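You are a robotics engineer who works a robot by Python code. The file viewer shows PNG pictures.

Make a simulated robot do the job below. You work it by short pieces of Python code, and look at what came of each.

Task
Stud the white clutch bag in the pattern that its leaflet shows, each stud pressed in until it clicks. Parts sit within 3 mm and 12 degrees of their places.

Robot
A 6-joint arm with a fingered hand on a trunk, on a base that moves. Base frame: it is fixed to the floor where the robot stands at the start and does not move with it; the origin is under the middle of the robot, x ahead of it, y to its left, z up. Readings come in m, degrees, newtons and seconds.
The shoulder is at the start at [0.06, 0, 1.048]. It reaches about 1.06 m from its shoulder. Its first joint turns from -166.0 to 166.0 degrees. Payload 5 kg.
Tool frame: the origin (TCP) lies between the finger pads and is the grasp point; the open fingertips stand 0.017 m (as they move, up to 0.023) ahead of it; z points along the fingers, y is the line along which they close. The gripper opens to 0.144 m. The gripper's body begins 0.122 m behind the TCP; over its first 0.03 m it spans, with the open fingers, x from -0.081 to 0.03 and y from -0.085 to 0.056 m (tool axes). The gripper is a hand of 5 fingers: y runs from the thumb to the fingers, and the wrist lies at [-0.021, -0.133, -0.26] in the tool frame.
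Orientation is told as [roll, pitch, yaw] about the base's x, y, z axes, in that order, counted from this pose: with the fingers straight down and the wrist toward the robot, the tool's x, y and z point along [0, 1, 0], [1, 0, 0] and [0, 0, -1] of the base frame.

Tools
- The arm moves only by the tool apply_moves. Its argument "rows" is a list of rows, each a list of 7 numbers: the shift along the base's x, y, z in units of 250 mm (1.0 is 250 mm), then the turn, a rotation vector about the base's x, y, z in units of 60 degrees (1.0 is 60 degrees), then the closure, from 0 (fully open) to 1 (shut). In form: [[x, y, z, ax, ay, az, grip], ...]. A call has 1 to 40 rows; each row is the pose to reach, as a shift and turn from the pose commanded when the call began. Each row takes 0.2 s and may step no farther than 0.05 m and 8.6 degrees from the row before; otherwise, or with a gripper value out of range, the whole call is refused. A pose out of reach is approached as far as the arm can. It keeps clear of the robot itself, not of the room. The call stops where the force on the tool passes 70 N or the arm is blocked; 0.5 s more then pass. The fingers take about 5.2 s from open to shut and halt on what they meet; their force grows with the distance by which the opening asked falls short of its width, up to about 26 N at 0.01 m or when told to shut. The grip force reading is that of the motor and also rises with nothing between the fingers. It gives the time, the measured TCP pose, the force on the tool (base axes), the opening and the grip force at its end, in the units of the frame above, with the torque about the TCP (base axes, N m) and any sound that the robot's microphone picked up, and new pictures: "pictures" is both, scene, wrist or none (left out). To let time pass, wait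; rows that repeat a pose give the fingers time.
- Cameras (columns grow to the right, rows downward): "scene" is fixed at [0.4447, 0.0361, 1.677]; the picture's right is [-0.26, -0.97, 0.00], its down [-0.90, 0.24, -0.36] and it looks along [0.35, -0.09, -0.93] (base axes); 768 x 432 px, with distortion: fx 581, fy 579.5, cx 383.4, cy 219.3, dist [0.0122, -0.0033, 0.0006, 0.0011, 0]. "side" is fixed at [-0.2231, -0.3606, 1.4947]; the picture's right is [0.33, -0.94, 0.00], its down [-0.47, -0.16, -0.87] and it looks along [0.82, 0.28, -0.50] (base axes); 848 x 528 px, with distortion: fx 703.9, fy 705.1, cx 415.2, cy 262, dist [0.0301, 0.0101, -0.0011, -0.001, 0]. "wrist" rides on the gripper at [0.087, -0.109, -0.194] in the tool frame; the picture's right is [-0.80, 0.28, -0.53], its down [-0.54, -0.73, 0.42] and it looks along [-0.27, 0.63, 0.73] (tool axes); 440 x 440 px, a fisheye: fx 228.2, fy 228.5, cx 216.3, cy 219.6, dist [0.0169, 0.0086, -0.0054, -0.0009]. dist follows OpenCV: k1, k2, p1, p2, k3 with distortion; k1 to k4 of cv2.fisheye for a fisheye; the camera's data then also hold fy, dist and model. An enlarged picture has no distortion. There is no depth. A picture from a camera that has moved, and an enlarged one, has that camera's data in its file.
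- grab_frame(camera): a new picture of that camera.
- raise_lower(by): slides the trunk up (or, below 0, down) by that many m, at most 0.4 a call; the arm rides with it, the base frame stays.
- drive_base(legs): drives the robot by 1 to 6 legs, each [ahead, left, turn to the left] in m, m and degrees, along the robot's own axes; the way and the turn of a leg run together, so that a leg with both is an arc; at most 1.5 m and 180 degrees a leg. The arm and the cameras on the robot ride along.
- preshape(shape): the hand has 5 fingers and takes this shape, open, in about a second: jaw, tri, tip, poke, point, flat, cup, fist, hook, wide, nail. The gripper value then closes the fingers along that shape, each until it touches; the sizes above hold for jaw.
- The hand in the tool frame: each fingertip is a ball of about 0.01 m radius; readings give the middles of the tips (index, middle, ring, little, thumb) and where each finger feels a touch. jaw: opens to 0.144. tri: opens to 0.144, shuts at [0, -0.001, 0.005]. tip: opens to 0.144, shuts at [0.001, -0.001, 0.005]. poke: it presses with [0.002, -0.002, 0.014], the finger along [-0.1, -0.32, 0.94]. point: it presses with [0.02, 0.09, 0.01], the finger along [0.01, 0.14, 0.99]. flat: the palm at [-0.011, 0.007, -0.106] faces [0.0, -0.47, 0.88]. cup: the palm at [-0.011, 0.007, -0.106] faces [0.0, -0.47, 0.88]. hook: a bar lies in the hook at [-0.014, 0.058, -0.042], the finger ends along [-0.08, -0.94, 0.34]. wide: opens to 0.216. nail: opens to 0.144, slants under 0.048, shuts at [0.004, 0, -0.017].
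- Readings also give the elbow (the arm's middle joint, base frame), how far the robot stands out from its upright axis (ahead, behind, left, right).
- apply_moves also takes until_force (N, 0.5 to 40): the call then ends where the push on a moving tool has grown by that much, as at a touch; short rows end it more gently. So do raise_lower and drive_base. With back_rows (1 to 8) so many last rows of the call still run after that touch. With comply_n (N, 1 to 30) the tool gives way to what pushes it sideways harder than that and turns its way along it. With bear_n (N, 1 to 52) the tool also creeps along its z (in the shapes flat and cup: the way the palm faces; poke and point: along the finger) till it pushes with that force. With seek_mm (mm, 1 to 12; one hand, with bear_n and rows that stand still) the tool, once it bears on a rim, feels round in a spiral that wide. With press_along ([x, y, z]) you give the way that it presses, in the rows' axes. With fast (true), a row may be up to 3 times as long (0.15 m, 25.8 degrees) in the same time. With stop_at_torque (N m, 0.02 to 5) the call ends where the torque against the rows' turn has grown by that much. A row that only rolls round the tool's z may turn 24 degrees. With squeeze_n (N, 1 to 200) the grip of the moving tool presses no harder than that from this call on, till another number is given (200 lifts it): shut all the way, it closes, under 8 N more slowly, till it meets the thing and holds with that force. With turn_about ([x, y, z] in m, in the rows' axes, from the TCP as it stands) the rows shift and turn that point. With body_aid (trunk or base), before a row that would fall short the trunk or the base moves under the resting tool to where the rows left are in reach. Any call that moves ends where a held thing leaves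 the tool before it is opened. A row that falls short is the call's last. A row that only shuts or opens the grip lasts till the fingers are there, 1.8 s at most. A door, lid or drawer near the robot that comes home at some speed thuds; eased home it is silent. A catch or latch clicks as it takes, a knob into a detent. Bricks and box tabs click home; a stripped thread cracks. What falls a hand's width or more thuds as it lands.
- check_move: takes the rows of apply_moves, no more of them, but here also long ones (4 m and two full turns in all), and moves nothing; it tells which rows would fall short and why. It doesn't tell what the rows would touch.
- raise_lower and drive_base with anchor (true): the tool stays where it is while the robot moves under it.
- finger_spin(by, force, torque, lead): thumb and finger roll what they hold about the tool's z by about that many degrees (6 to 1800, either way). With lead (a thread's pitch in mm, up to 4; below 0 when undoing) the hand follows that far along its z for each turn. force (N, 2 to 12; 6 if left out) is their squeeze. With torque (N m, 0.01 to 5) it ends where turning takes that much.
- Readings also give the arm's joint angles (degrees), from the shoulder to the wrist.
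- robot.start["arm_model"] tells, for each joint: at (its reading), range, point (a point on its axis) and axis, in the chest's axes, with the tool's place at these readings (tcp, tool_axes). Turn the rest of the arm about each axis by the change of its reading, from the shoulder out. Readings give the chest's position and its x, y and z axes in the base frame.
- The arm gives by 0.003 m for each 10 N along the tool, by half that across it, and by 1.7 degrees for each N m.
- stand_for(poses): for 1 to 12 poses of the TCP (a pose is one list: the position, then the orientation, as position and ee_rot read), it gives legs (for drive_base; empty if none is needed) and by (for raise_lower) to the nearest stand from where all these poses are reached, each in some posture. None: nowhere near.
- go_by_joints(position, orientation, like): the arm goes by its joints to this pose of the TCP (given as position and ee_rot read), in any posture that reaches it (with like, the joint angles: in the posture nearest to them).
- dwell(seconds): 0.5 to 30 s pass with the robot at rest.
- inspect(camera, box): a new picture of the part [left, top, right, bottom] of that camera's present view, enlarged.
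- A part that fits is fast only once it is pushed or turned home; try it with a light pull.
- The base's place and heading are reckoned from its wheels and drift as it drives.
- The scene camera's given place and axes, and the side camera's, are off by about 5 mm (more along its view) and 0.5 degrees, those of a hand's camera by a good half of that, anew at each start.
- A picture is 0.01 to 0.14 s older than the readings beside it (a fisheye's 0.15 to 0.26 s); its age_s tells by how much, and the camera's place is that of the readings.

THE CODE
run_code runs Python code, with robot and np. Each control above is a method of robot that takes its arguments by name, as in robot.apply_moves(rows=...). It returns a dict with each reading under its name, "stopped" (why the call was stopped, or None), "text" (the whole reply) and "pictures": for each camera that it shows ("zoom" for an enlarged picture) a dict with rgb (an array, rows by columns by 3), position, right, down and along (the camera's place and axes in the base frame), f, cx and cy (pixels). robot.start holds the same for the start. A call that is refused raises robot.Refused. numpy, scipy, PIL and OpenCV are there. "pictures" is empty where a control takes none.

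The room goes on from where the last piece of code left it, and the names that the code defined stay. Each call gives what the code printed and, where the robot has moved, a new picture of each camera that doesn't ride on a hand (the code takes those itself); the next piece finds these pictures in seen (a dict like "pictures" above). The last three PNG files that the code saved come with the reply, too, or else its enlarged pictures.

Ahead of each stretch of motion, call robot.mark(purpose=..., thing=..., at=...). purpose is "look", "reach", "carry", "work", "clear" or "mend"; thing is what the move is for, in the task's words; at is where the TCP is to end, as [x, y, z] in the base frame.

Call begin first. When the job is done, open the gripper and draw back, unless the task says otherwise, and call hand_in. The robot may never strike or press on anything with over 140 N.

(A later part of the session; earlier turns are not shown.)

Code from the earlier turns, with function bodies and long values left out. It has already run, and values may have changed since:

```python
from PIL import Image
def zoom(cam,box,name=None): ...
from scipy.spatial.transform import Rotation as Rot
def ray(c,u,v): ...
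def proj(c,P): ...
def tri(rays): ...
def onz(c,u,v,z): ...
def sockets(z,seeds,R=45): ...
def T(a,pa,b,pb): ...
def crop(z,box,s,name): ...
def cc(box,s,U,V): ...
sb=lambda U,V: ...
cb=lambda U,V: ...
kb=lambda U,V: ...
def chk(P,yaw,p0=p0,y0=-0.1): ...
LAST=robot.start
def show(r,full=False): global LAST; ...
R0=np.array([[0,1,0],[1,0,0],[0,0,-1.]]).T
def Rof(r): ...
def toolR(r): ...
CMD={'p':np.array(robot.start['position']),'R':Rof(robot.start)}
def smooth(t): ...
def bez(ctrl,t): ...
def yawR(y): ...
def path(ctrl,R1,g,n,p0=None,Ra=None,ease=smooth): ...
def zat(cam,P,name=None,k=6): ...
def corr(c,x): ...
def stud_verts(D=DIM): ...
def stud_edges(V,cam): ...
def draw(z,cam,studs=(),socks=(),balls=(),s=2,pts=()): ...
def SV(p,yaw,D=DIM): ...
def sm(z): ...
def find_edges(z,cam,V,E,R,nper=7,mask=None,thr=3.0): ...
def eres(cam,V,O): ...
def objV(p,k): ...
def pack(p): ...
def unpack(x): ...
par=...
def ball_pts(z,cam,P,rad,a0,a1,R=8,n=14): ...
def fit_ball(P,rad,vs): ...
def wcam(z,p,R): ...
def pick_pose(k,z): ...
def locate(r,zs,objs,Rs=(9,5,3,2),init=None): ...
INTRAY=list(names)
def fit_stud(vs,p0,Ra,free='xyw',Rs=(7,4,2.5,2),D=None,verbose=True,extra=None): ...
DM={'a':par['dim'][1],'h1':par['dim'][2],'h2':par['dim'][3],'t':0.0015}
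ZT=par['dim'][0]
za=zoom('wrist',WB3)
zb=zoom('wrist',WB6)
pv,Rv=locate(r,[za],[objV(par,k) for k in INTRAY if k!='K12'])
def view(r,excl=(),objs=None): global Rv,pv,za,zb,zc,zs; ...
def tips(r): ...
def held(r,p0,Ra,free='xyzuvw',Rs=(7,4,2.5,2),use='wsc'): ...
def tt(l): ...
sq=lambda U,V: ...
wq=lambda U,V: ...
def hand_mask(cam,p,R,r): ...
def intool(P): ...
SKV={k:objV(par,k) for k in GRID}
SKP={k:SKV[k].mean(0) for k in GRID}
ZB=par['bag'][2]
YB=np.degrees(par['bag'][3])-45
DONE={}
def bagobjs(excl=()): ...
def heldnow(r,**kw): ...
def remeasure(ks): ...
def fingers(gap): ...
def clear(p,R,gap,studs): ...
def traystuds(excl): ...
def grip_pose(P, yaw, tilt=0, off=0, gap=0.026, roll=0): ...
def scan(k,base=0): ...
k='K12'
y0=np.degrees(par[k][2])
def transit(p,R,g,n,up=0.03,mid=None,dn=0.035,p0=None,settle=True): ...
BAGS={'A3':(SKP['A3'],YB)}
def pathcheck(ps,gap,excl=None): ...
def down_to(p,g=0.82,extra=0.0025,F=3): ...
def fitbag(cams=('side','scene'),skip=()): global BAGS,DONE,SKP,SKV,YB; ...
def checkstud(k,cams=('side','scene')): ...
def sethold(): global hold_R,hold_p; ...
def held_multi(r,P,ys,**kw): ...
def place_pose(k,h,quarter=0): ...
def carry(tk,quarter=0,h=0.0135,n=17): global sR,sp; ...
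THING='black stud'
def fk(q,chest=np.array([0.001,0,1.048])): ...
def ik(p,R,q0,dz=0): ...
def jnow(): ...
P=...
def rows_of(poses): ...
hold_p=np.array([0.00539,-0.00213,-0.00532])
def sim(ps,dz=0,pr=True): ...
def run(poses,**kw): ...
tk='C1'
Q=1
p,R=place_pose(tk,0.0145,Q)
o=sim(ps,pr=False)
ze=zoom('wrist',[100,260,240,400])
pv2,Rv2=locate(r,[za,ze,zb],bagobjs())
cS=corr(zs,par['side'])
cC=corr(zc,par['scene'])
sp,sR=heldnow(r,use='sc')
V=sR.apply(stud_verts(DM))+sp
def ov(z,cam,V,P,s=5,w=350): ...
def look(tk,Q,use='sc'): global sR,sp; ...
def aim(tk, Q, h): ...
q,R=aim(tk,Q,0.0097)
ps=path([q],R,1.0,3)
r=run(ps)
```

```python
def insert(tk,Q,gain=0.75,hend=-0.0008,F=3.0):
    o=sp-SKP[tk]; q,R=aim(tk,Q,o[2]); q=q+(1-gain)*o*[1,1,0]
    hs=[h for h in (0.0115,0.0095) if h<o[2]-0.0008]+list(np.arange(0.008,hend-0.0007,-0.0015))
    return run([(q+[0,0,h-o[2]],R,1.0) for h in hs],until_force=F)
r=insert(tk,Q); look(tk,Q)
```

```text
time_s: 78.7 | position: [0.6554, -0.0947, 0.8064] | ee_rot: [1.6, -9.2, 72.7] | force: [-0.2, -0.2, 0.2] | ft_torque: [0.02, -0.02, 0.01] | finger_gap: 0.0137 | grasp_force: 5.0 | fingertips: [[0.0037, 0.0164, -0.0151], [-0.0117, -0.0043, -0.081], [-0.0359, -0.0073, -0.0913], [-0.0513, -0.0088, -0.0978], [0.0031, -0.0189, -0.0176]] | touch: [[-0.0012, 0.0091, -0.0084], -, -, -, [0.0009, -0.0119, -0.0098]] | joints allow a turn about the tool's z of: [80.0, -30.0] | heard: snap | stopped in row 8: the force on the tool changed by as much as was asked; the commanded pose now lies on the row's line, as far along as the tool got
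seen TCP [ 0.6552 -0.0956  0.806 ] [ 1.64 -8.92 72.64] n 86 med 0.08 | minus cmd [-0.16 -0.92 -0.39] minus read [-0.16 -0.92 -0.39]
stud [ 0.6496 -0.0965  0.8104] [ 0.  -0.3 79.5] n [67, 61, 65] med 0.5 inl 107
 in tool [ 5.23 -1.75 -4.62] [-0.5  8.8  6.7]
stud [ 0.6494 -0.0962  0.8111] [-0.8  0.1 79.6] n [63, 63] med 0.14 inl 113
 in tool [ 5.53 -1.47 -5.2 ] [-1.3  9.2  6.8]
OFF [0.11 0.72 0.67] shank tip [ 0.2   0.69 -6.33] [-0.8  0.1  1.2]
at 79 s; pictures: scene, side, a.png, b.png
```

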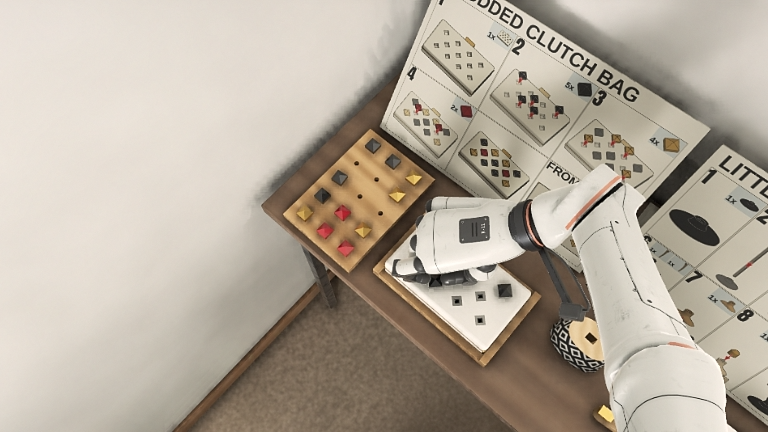

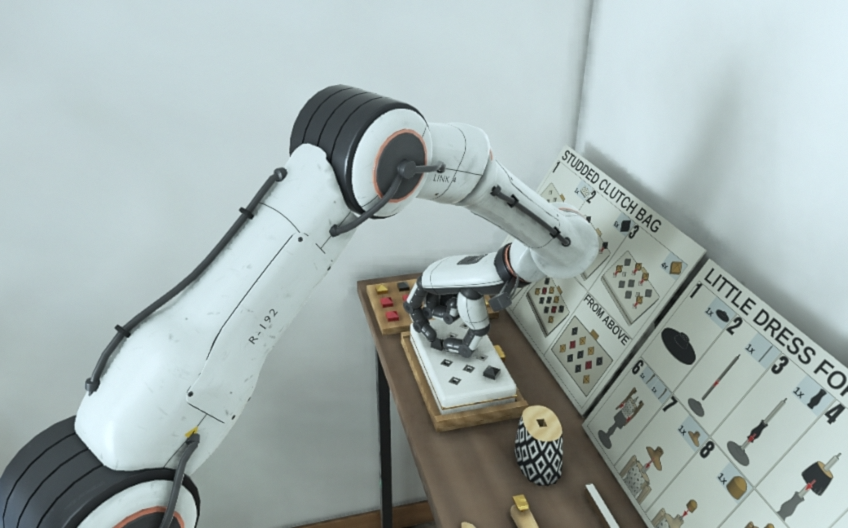

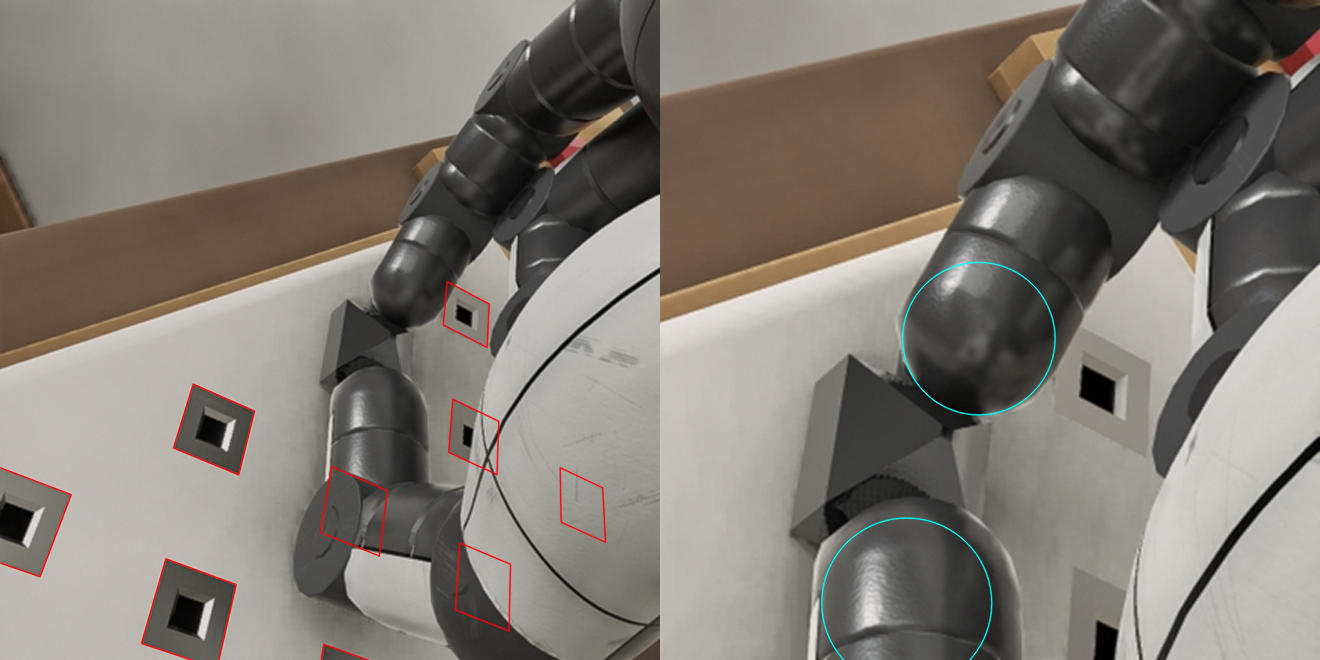

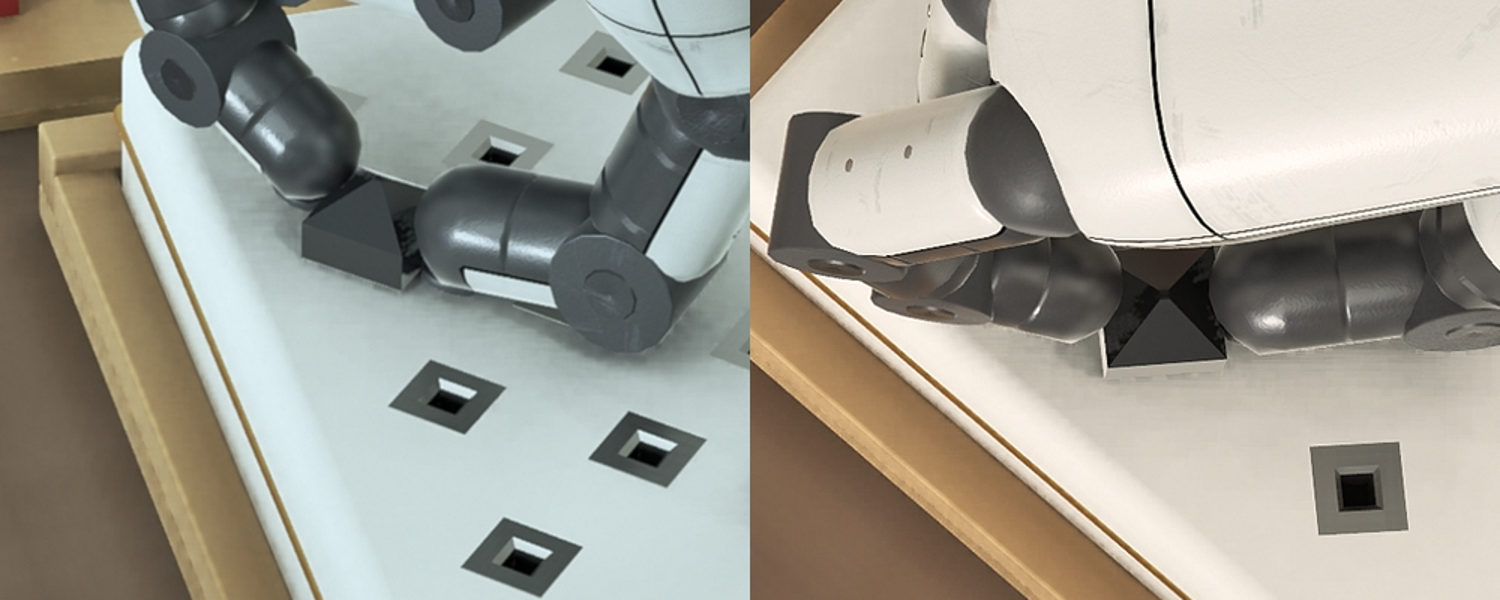

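```python
def done(tk):
    DONE[tk]=SV(SKP[tk]+[0,0,0.0004],YB,DM); BAGS[tk]=(SKP[tk],YB)
def release(g=0.82):
    robot.mark(purpose='clear',thing=THING,at=[float(x) for x in CMD['p']])
    return run([(CMD['p'],CMD['R'],g)])
def goto_pick(k_,base=0,skew=0,tilt=1.0,off=0,roll=0,n=13,thing=None,dry=False,up=0.03):
    global k,P,y0,gp,gR,sp,sR,THING
    k=k_; P=np.array([*par[k][:2],ZT]); y0=np.degrees(par[k][2])+base
    gp,gR=grip_pose(P,y0+skew,tilt,off,roll=roll)
    print('grip clearance',{a:float(round(b*1000,1)) for a,b in clear(gp,gR,0.026,traystuds(k)).items() if b<0.01})
    while True:
        ps=transit(gp+[-0.0005,-0.0003,0.005],gR,0.82,n,up=up,mid=0.88,dn=0.04)
        rs=max((a[1]*b[1].inv()).magnitude() for a,b in zip(ps[1:],ps[:-1]))
        if np.linalg.norm(np.diff([x[0] for x in ps],axis=0),axis=1).max()<0.046 and rs<np.radians(8.3): break
        n+=1
    c=pathcheck(ps,0.026); o=sim(ps,pr=False); print(o.min(0).round(),o.max(0).round())
    if dry: return
    assert min(c[2:])>0
    if thing: THING=thing
    robot.mark(purpose='reach',thing=THING,at=[float(x) for x in gp])
    r=run(ps)
    view(r)
    sp,sR=held(r,P,yawR(y0),'xyw'); print('want-seen',((gp-pv)*1000).round(1))
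    return r
done('C1'); release(); r=goto_pick('K02')
```

```text
time_s: 80.2 | position: [0.6554, -0.0942, 0.8064] | ee_rot: [1.6, -9.1, 72.7] | force: [0.0, -0.1, 1.1] | mean force: [0.12, -0.2, 0.53] | ft_torque: [-0.06, 0.02, 0.02] | finger_gap: 0.0277 | grasp_force: 0.1 | fingertips: [[0.0035, 0.0242, -0.0152], [-0.012, -0.0053, -0.0684], [-0.035, -0.0096, -0.0799], [-0.0523, -0.0097, -0.0906], [0.0031, -0.0269, -0.0184]] | touch: [-, -, -, -, [-0.0002, -0.0301, -0.0069]] | joints allow a turn about the tool's z of: [80.0, -30.0]
grip clearance {}
clear [0, 4, 9, 16, 24, 40, 51, 53, 58, 44, 28, 18, 10, 6, 5, 5] step 0.045
[   8.   42.   48.   24.   54. -146.    0.  181.] [ 25.  65.  83.  29.  84. -86.   0. 232.]
time_s: 83.5 | position: [0.8745, 0.0011, 0.7741] | ee_rot: [0.0, -0.9, 40.8] | force: [-0.5, -0.5, -0.5] | ft_torque: [0.0, -0.02, -0.02] | finger_gap: 0.0271 | grasp_force: 0.0 | fingertips: [[0.0035, 0.0242, -0.0152], [-0.0125, -0.0063, -0.0677], [-0.0344, -0.0103, -0.0775], [-0.0517, -0.0119, -0.0882], [0.003, -0.024, -0.0173]] | joints allow a turn about the tool's z of: [30.0, -10.0]
seen TCP [0.8746 0.0006 0.7743] [ 0.04 -0.67 40.71] n 263 med 0.09 | minus cmd [0.14 0.56 1.66] minus read [ 0.12 -0.46  0.16]
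stud [0.8722 0.002  0.7745] [ 0.   0.  40.7] n [80, 34, 76] med 0.09 inl 172
 in tool [ 2.57 -0.92 -0.24] [-0.   0.7 -0. ]
want-seen [ 0.4 -0.3 -6.7]
at 84 s; pictures: scene, side, a.png, b.png
```

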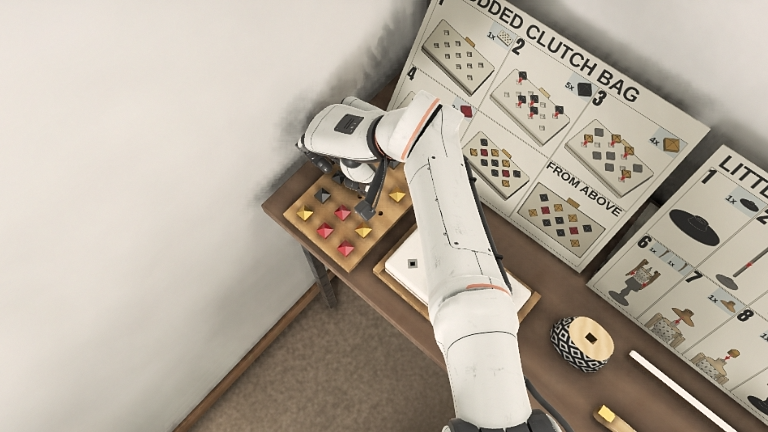

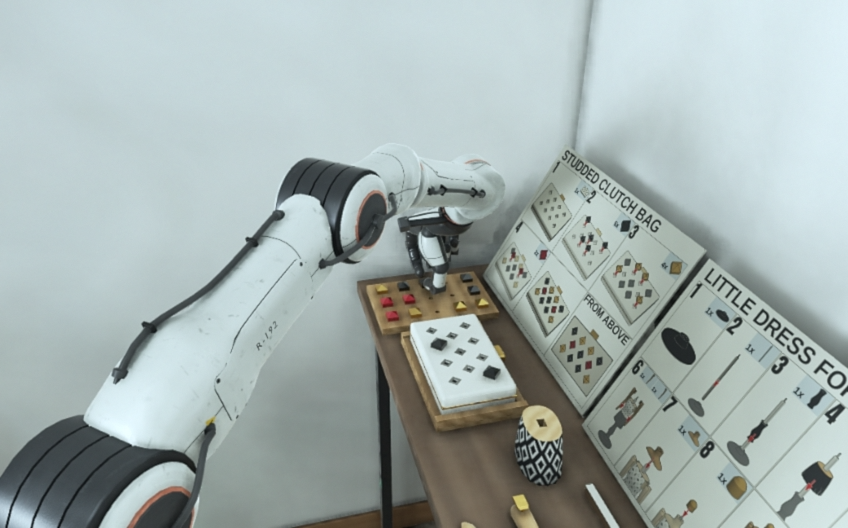

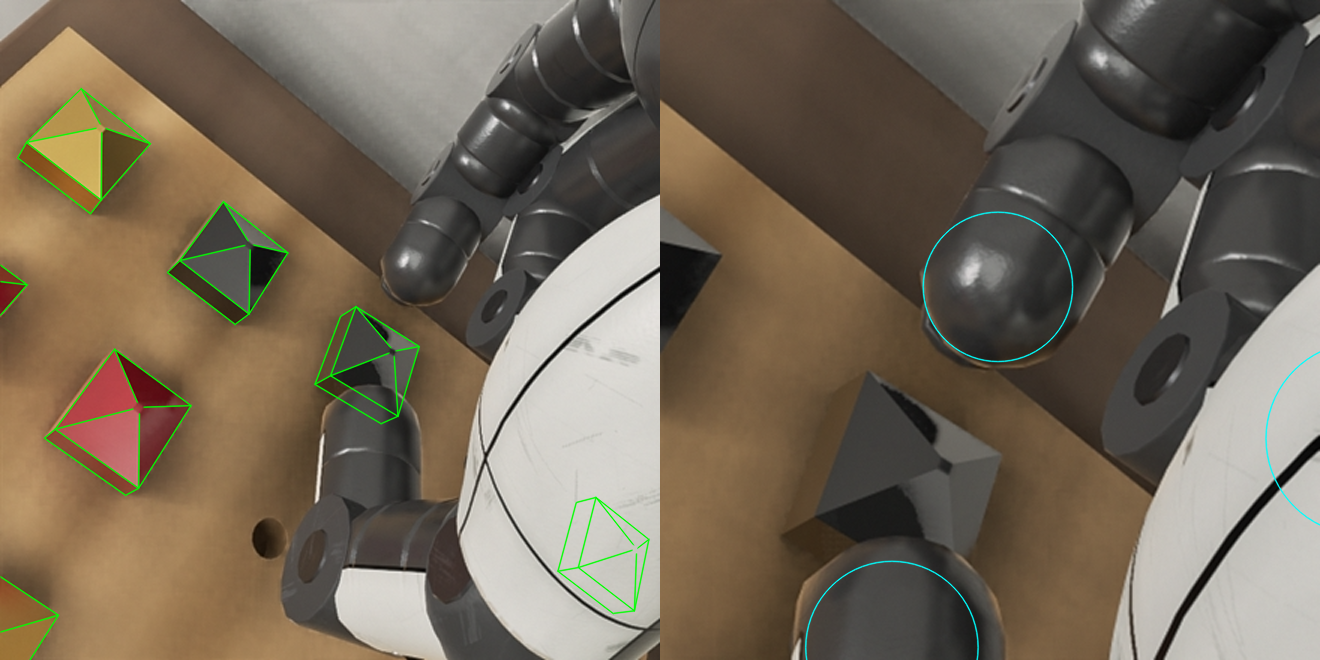

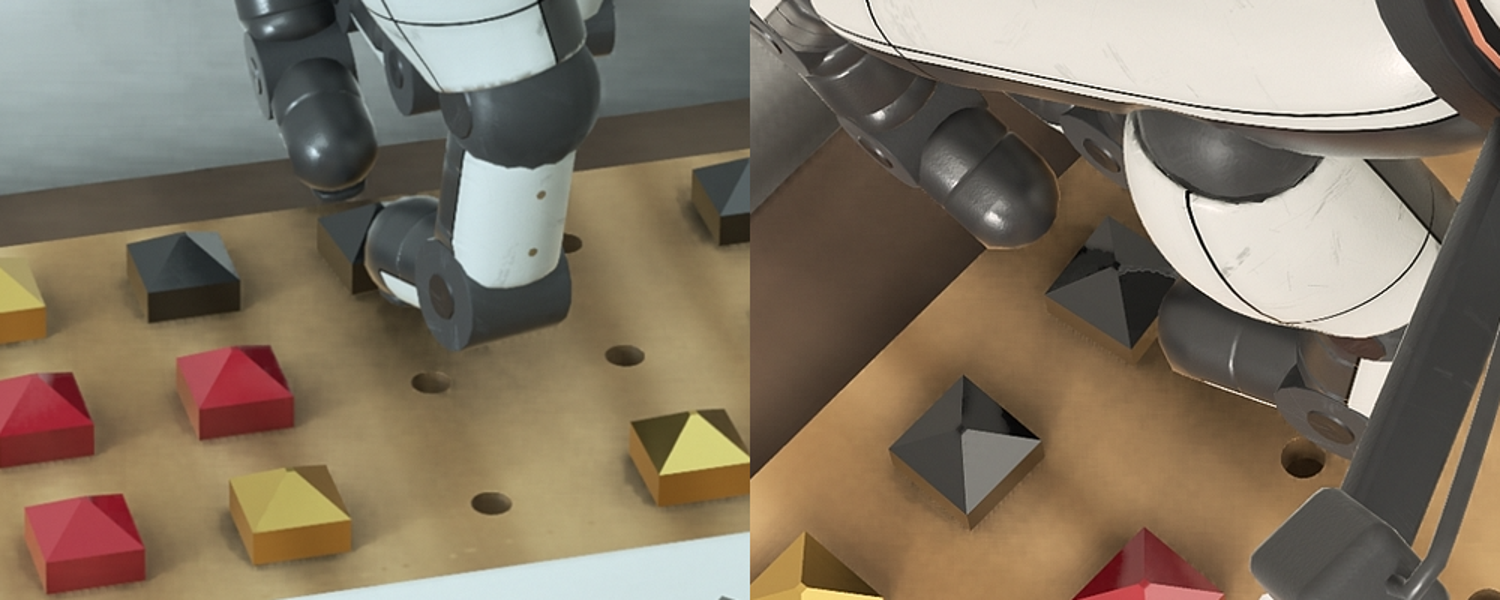

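```python
def grab(ys=None):
    global sp,sR
    r=down_to(gp)
    assert abs(r['position'][2]-gp[2])<0.0028,'stopped high'
    r=run([(CMD['p'],CMD['R'],1.0)],squeeze_n=5,bear_n=3)
    view(r,(k,))
    sp,sR=held_multi(r,P,ys or (y0-3,y0,y0+3)); sethold()
    return r
r=grab(); fitbag(); checkstud('C1',('side',))
```

```text
time_s: 85.1 | position: [0.8761, 0.0004, 0.7688] | ee_rot: [0.0, -1.0, 40.8] | force: [0.2, 0.0, 1.0] | ft_torque: [0.05, -0.02, 0.0] | finger_gap: 0.0263 | grasp_force: 0.1 | fingertips: [[0.0032, 0.0232, -0.0163], [-0.0125, -0.0063, -0.0677], [-0.0344, -0.0103, -0.0775], [-0.0517, -0.0119, -0.0882], [0.003, -0.024, -0.0173]] | touch: [[0.0092, 0.0177, -0.0047], -, -, -, -] | joints allow a turn about the tool's z of: [30.0, -10.0] | stopped in row 5: the force on the tool changed by as much as was asked; the commanded pose now lies on the row's line, as far along as the tool got
time_s: 87.0 | position: [0.8751, 0.0007, 0.7683] | ee_rot: [0.0, -1.0, 40.8] | force: [0.3, 0.2, 2.7] | ft_torque: [0.05, 0.02, 0.01] | finger_gap: 0.0153 | grasp_force: 5.3 | fingertips: [[0.0038, 0.0162, -0.0157], [-0.0118, -0.0056, -0.0809], [-0.0351, -0.0095, -0.0902], [-0.0514, -0.0081, -0.0983], [0.0029, -0.0201, -0.018]] | touch: [[0.006, 0.0091, -0.0122], -, -, -, [0.003, -0.0117, -0.0149]] | joints allow a turn about the tool's z of: [30.0, -10.0]
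seen TCP [0.8749 0.0009 0.7671] [-0.06 -0.82 40.73] n 213 med 0.1 | minus cmd [-0.15  0.17 -1.19] minus read [-0.15  0.17 -1.19]
stud [0.8715 0.0023 0.7745] [ 0.2  0.2 42.4] n [68, 33, 60] med 0.09 inl 141
 in tool [ 3.33 -1.63 -7.46] [0.3 1.  1.7]
bag moved [0.01 0.76] 0.03 n 514 med 0.12
C1 off mm [0.   0.   0.56] [0.  0.  1.3] 86
at 87 s; pictures: scene, side, a.png, b.png
```

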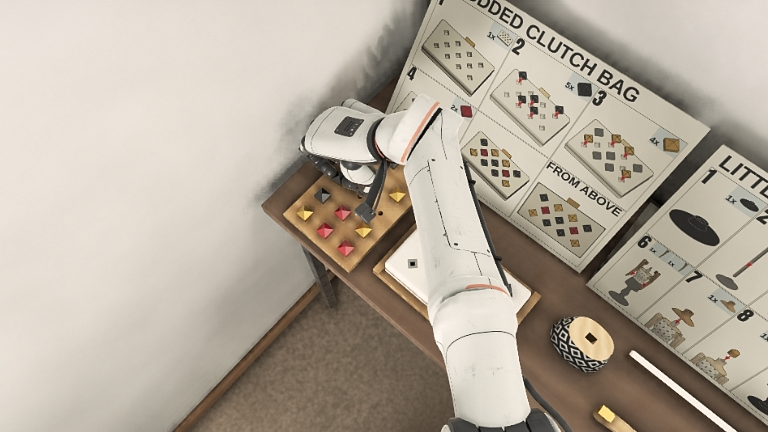

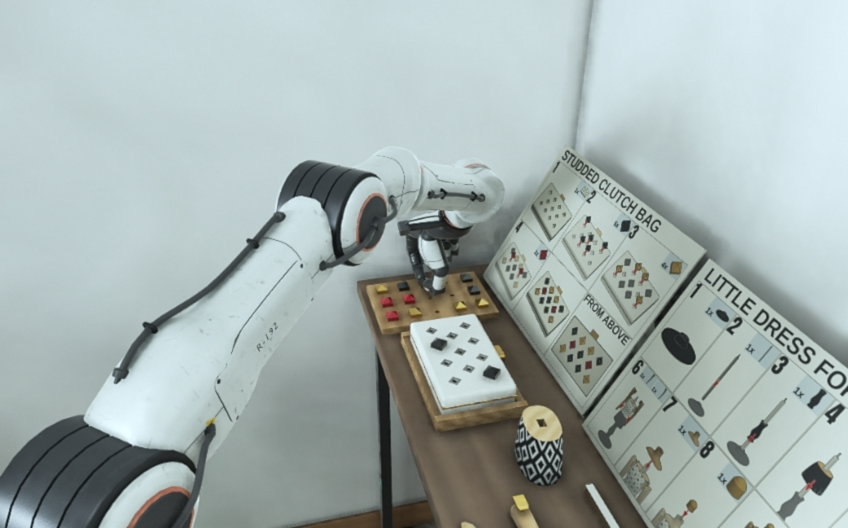

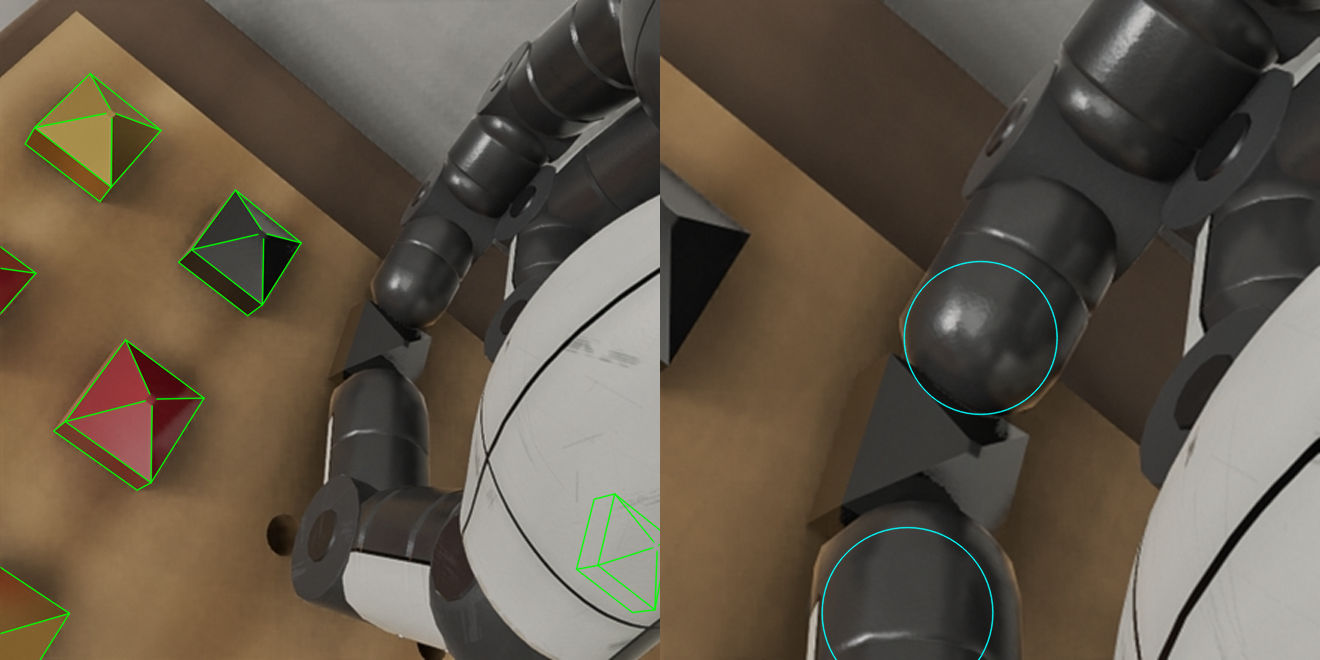

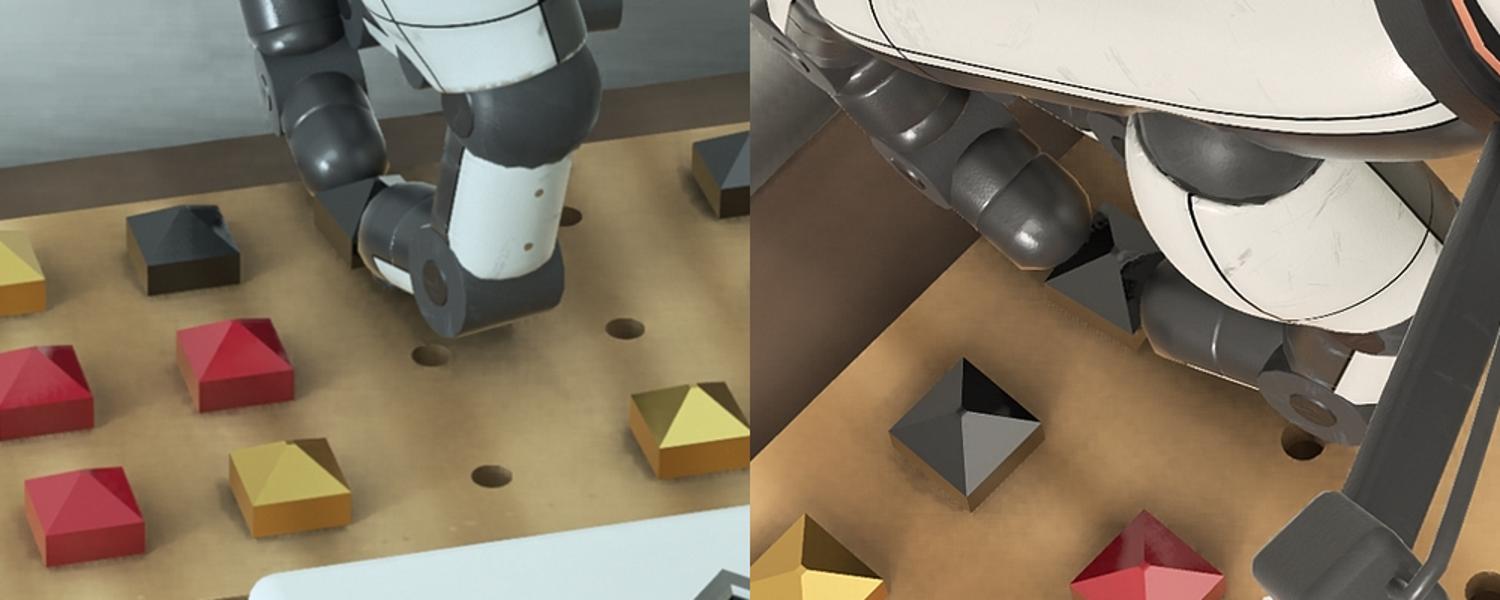

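```python
def carry(tk_,quarter=1,h=0.0135,n=14,dry=False):
    global tk,Q
    tk,Q=tk_,quarter
    if k in INTRAY: INTRAY.remove(k)
    p,R=place_pose(tk,h,Q)
    b=0.5*(pv-CMD['p'])+0.5*(np.array(LAST['position'])-CMD['p']+[-0.0005,0.0004,-0.0004])+[0,0,-0.001]
    while True:
        ps=transit(p-b,R,1.0,n,up=0.04,mid=0.885,dn=0.02)
        rs=max((a[1]*b_[1].inv()).magnitude() for a,b_ in zip(ps[1:],ps[:-1]))
        if np.linalg.norm(np.diff([x[0] for x in ps],axis=0),axis=1).max()<0.046 and rs<np.radians(8.3): break
        n+=1
    # ease out a little longer so that the pictures show the hand at rest
    ps[-2]=(ps[-2][0]+[0,0,0.0003],R,1.0); ps[-1]=(ps[-1][0]+[0,0,0.0001],R,1.0); ps.append((p-b,R,1.0))
    c=pathcheck(ps,0.017); o=sim(ps,pr=False); print(o.min(0).round(),o.max(0).round())
    # held stud against set studs
    sc_=[]
    for p_,R_,_ in ps:
        s_=p_+R_.as_matrix()@R0@hold_p
        near=[np.linalg.norm((s_-v[0])[:2]) for v in BAGS.values()]
        if min(near)<0.031: sc_.append(round((s_[2]-0.008-ZB-0.0152)*1000))
    print('shank over set studs',sc_)
    if dry: return
    assert min(c[2:])>1 and min(sc_+[9])>2
    robot.mark(purpose='carry',thing=THING,at=[float(x) for x in p-[0,0,h]])
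    r=run(ps); look(tk,Q)
    return r
r=carry('C2',1)
```

```text
clear [23, 23, 26, 30, 38, 48, 60, 57, 51, 52, 37, 28, 24, 23, 21, 17, 15, 15, 14, 14] step 0.044
[   8.   38.   48.   18.   55. -146.    0.  210.] [ 25.  66.  89.  25.  80. -86.   0. 239.]
shank over set studs [26, 20, 12]
time_s: 91.2 | position: [0.6173, -0.1213, 0.8153] | ee_rot: [-0.3, -1.1, 76.7] | force: [0.0, 0.4, -0.9] | ft_torque: [-0.01, 0.02, -0.01] | finger_gap: 0.0131 | grasp_force: 5.6 | fingertips: [[0.0049, 0.0163, -0.0165], [-0.0116, -0.0047, -0.0815], [-0.0361, -0.0079, -0.0911], [-0.0514, -0.0081, -0.0983], [0.0029, -0.0201, -0.018]] | touch: [[0.0044, 0.008, -0.0135], -, -, -, [0.0029, -0.0112, -0.0126]] | joints allow a turn about the tool's z of: [80.0, -30.0]
seen TCP [ 0.6158 -0.1218  0.8156] [ 0.52 -1.19 76.8 ] n 102 med 0.22 | minus cmd [-0.74 -2.01 -2.69] minus read [-1.54 -0.48  0.3 ]
stud [ 0.6122 -0.1228  0.8217] [ 0.4  1.1 79. ] n [70, 57, 56] med 0.26 inl 148
 in tool [ 3.28 -1.65 -6.09] [-0.   2.3  2.2]
stud [ 0.6121 -0.1228  0.8219] [-0.2  1.4 78.8] n [57, 55] med 0.17 inl 89
 in tool [ 3.36 -1.71 -6.31] [-0.7  2.6  2. ]
OFF [-0.37 -2.4  11.49] shank tip [-0.38 -2.57  4.5 ] [-0.2  1.4  0.4]
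at 91 s; pictures: scene, side, a.png, b.png
```

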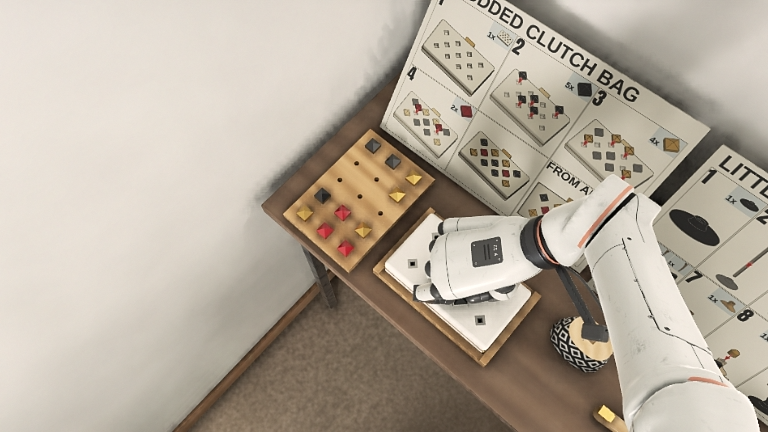

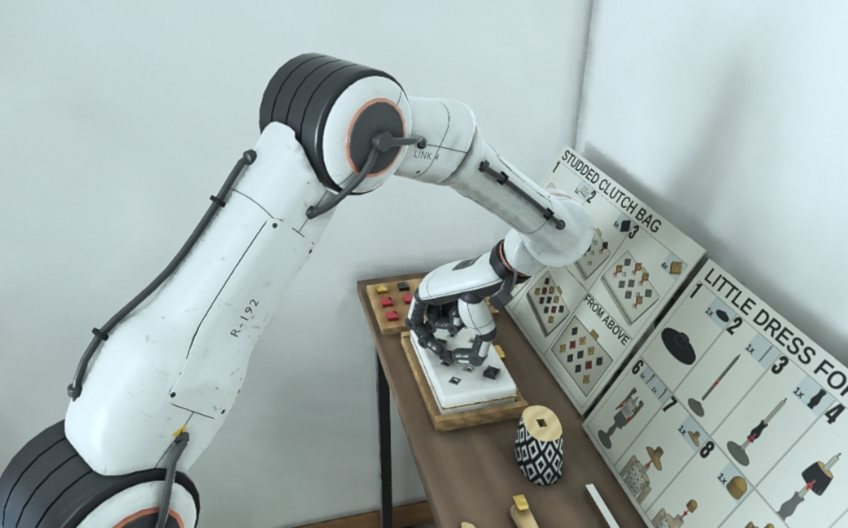

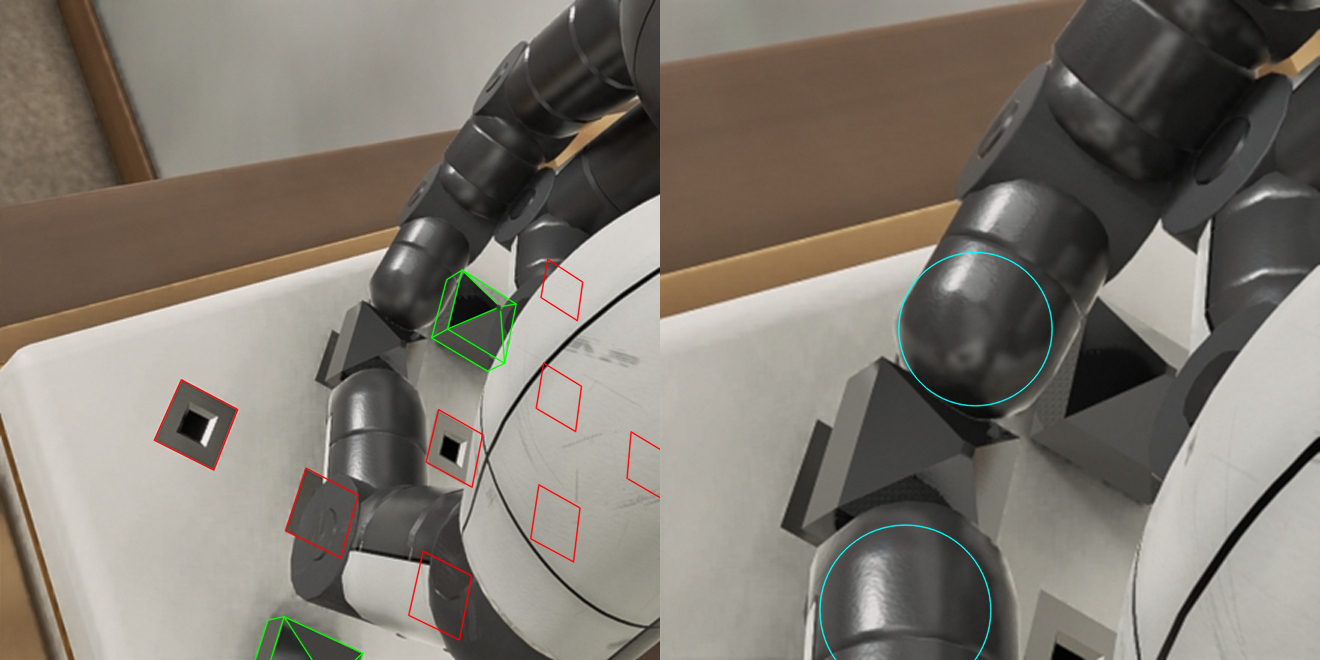

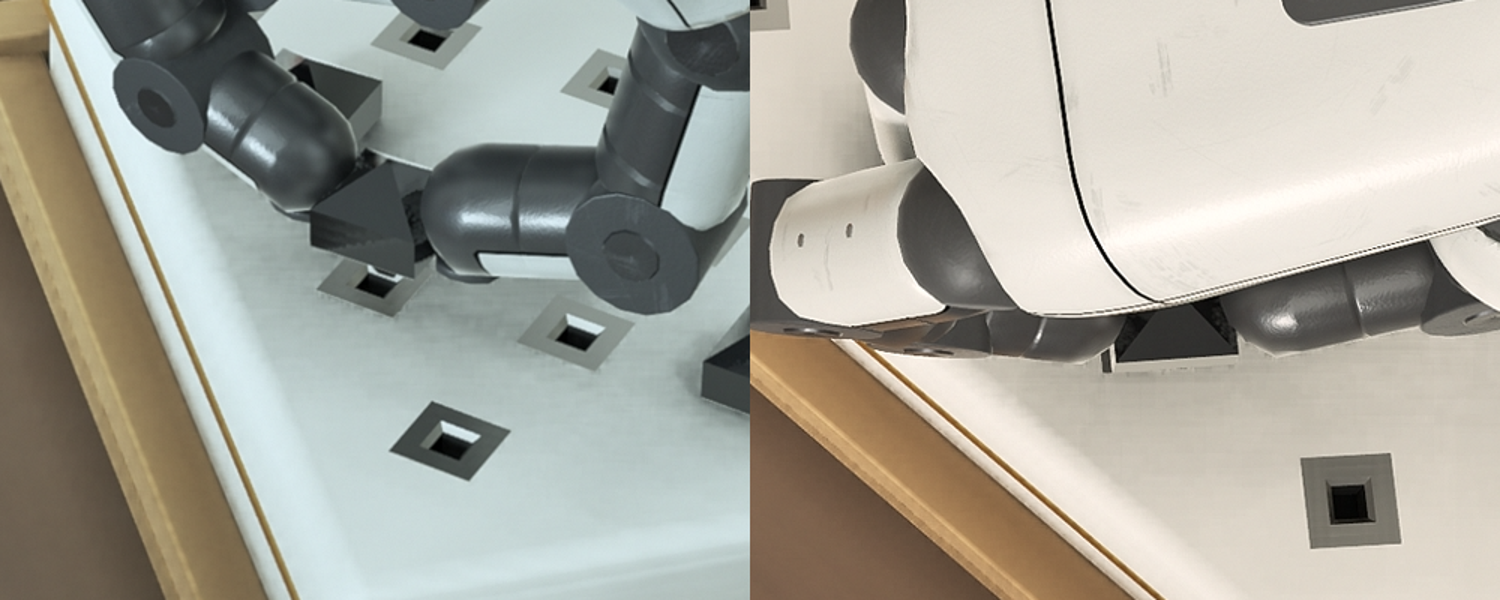

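```python
def centre(h=0.0095,gain=0.85):
    o=sp-SKP[tk]; q,R=aim(tk,Q,h); q=q+(1-gain)*o*[1,1,0]
    ps=path([q],R,1.0,3); ps.append(ps[-1])
    r=run(ps); look(tk,Q); return r
def offn(): return np.linalg.norm((sp+sR.apply([0,0,-0.007])-SKP[tk])[:2])
centre()
if offn()<0.0017:
    r=insert(tk,Q,gain=0.6); look(tk,Q)
```

```text
time_s: 92.0 | position: [0.6171, -0.1179, 0.8146] | ee_rot: [-0.4, -2.4, 76.2] | force: [-0.2, 0.0, -0.8] | ft_torque: [0.0, -0.01, 0.01] | finger_gap: 0.0131 | grasp_force: 5.0 | fingertips: [[0.0049, 0.0163, -0.0165], [-0.0116, -0.0047, -0.0815], [-0.0361, -0.0079, -0.0911], [-0.0514, -0.0081, -0.0983], [0.0029, -0.0201, -0.018]] | touch: [[0.0043, 0.0076, -0.0124], -, -, -, [0.0025, -0.0127, -0.013]] | joints allow a turn about the tool's z of: [90.0, -30.0]
seen TCP [ 0.6164 -0.1197  0.8146] [ 0.43 -2.2  76.75] n 101 med 0.2 | minus cmd [-0.38 -2.06 -1.74] minus read [-0.65 -1.76 -0.02]
stud [ 0.6135 -0.1201  0.8197] [ 0.2 -0.2 79. ] n [69, 58, 56] med 0.47 inl 112
 in tool [ 2.81 -0.96 -5.15] [-0.2  2.   2.2]
stud [ 0.6124 -0.1205  0.8208] [ 0.1  0.3 78.4] n [59, 61] med 0.19 inl 90
 in tool [ 3.81 -1.49 -6.22] [-0.3  2.5  1.6]
OFF [-0.11 -0.05 10.35] shank tip [-0.13 -0.08  3.35] [ 0.1  0.3 -0. ]
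time_s: 94.3 | position: [0.6176, -0.1189, 0.8063] | ee_rot: [-0.4, -2.4, 76.2] | force: [0.2, -0.3, 0.9] | ft_torque: [0.0, -0.01, -0.02] | finger_gap: 0.0136 | grasp_force: 4.4 | fingertips: [[0.0049, 0.0163, -0.0165], [-0.0116, -0.0047, -0.0815], [-0.0361, -0.0079, -0.0911], [-0.0514, -0.0081, -0.0983], [0.0029, -0.0201, -0.018]] | touch: [[0.004, 0.0085, -0.0129], -, -, -, [0.0029, -0.0118, -0.0126]] | joints allow a turn about the tool's z of: [180.0, -30.0] | stopped in row 8: the force on the tool changed by as much as was asked; the commanded pose now lies on the row's line, as far along as the tool got
seen TCP [ 0.6167 -0.1187  0.8053] [ 0.24 -2.34 76.28] n 82 med 0.2 | minus cmd [-0.87  0.22 -0.97] minus read [-0.87  0.22 -0.97]
stud [ 0.6127 -0.1201  0.8119] [ 0.7  0.1 78.6] n [67, 59, 62] med 0.25 inl 147
 in tool [ 3.57 -2.02 -6.69] [0.6 2.5 2.3]
stud [ 0.6128 -0.1201  0.8121] [ 0.2  0.2 78.5] n [59, 59] med 0.13 inl 84
 in tool [ 3.5  -2.   -6.88] [0.  2.5 2.2]
OFF [0.32 0.34 1.73] shank tip [ 0.29  0.32 -5.27] [0.2 0.2 0.1]
at 94 s; pictures: scene, side, a.png, b.png
```

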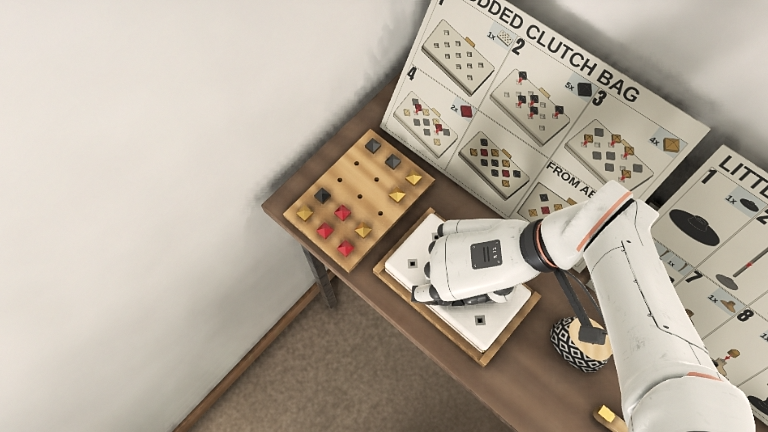

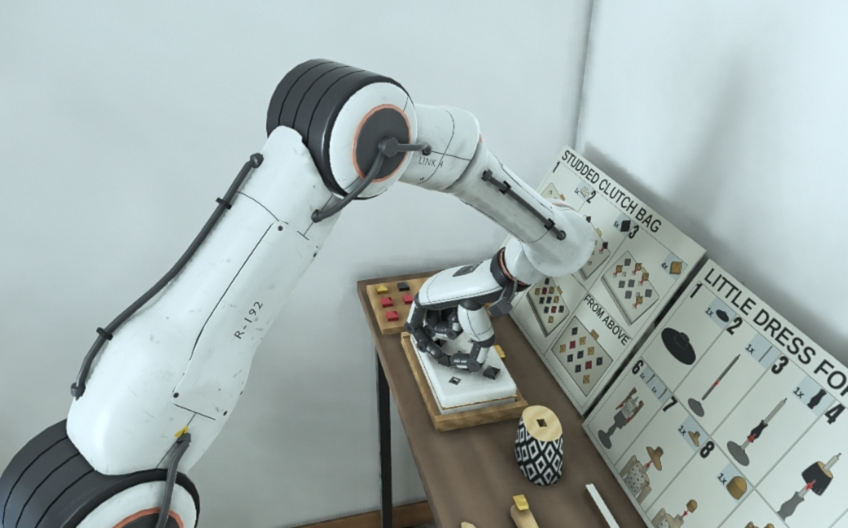

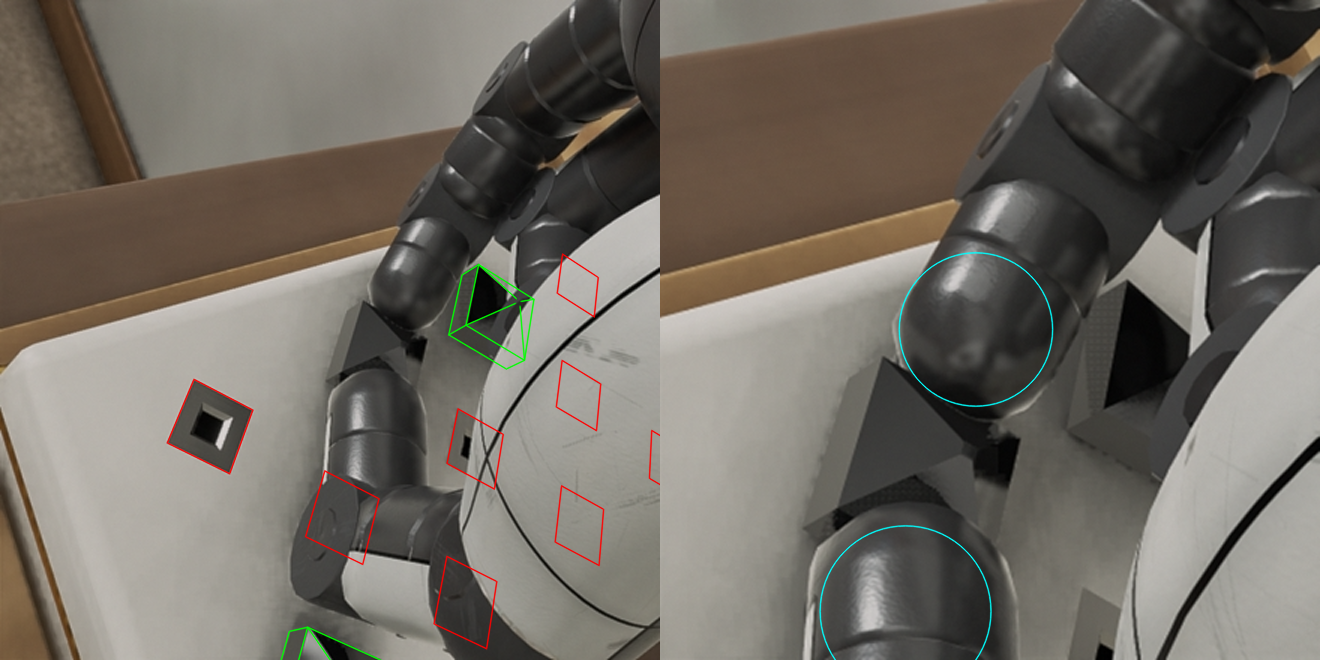

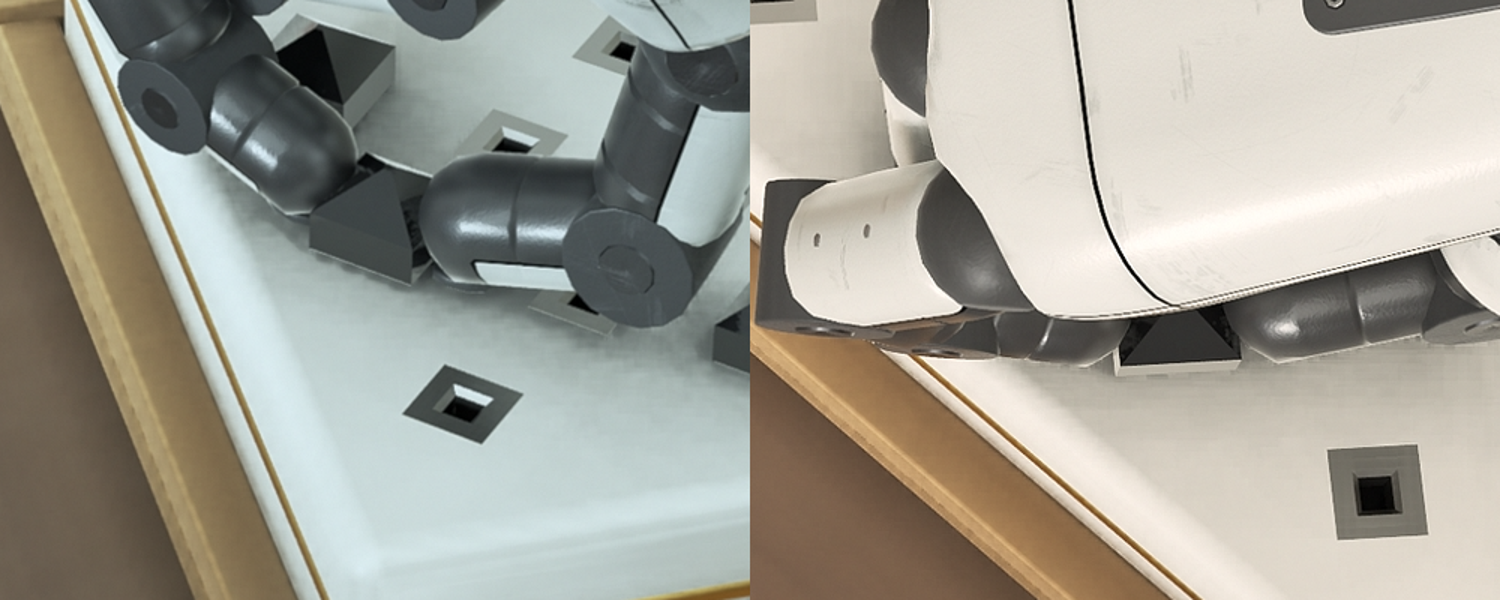

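```python
def press(d=0.0027,F=7,g=1.0):
    robot.mark(purpose='work',thing=THING,at=[float(x) for x in CMD['p']-[0,0,d]])
    n=int(np.ceil(d/0.001))
    return run([(CMD['p']-[0,0,d*(i+1)/n],CMD['R'],g) for i in range(n)],until_force=F)
r=press(); look(tk,Q)
```

```text
time_s: 95.2 | position: [0.6176, -0.1192, 0.8033] | ee_rot: [-0.4, -2.4, 76.2] | force: [-0.5, -0.3, 3.7] | ft_torque: [-0.03, -0.01, 0.01] | finger_gap: 0.0136 | grasp_force: 4.9 | fingertips: [[0.0049, 0.0163, -0.0165], [-0.0116, -0.0047, -0.0815], [-0.0361, -0.0079, -0.0911], [-0.0514, -0.0081, -0.0983], [0.0029, -0.0201, -0.018]] | touch: [[0.0038, 0.0075, -0.0132], -, -, -, [0.002, -0.0122, -0.0134]] | joints allow a turn about the tool's z of: [180.0, -30.0] | heard: snap
seen TCP [ 0.6167 -0.1186  0.8042] [ 0.53 -2.77 76.27] n 80 med 0.22 | minus cmd [-0.89  0.3   0.64] minus read [-0.89  0.6   0.94]
stud [ 0.6126 -0.1202  0.8112] [ 0.5 -0.2 78.7] n [70, 59, 57] med 0.29 inl 157
 in tool [ 3.67 -2.17 -7.06] [0.1 2.5 2.4]
stud [ 0.6126 -0.1202  0.8113] [ 0.1  0.1 78.7] n [59, 57] med 0.15 inl 91
 in tool [ 3.71 -2.22 -7.1 ] [-0.3  2.8  2.4]
OFF [0.07 0.19 0.85] shank tip [ 0.06  0.19 -6.15] [0.1 0.1 0.3]
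at 95 s; pictures: scene, side, a.png, b.png
```

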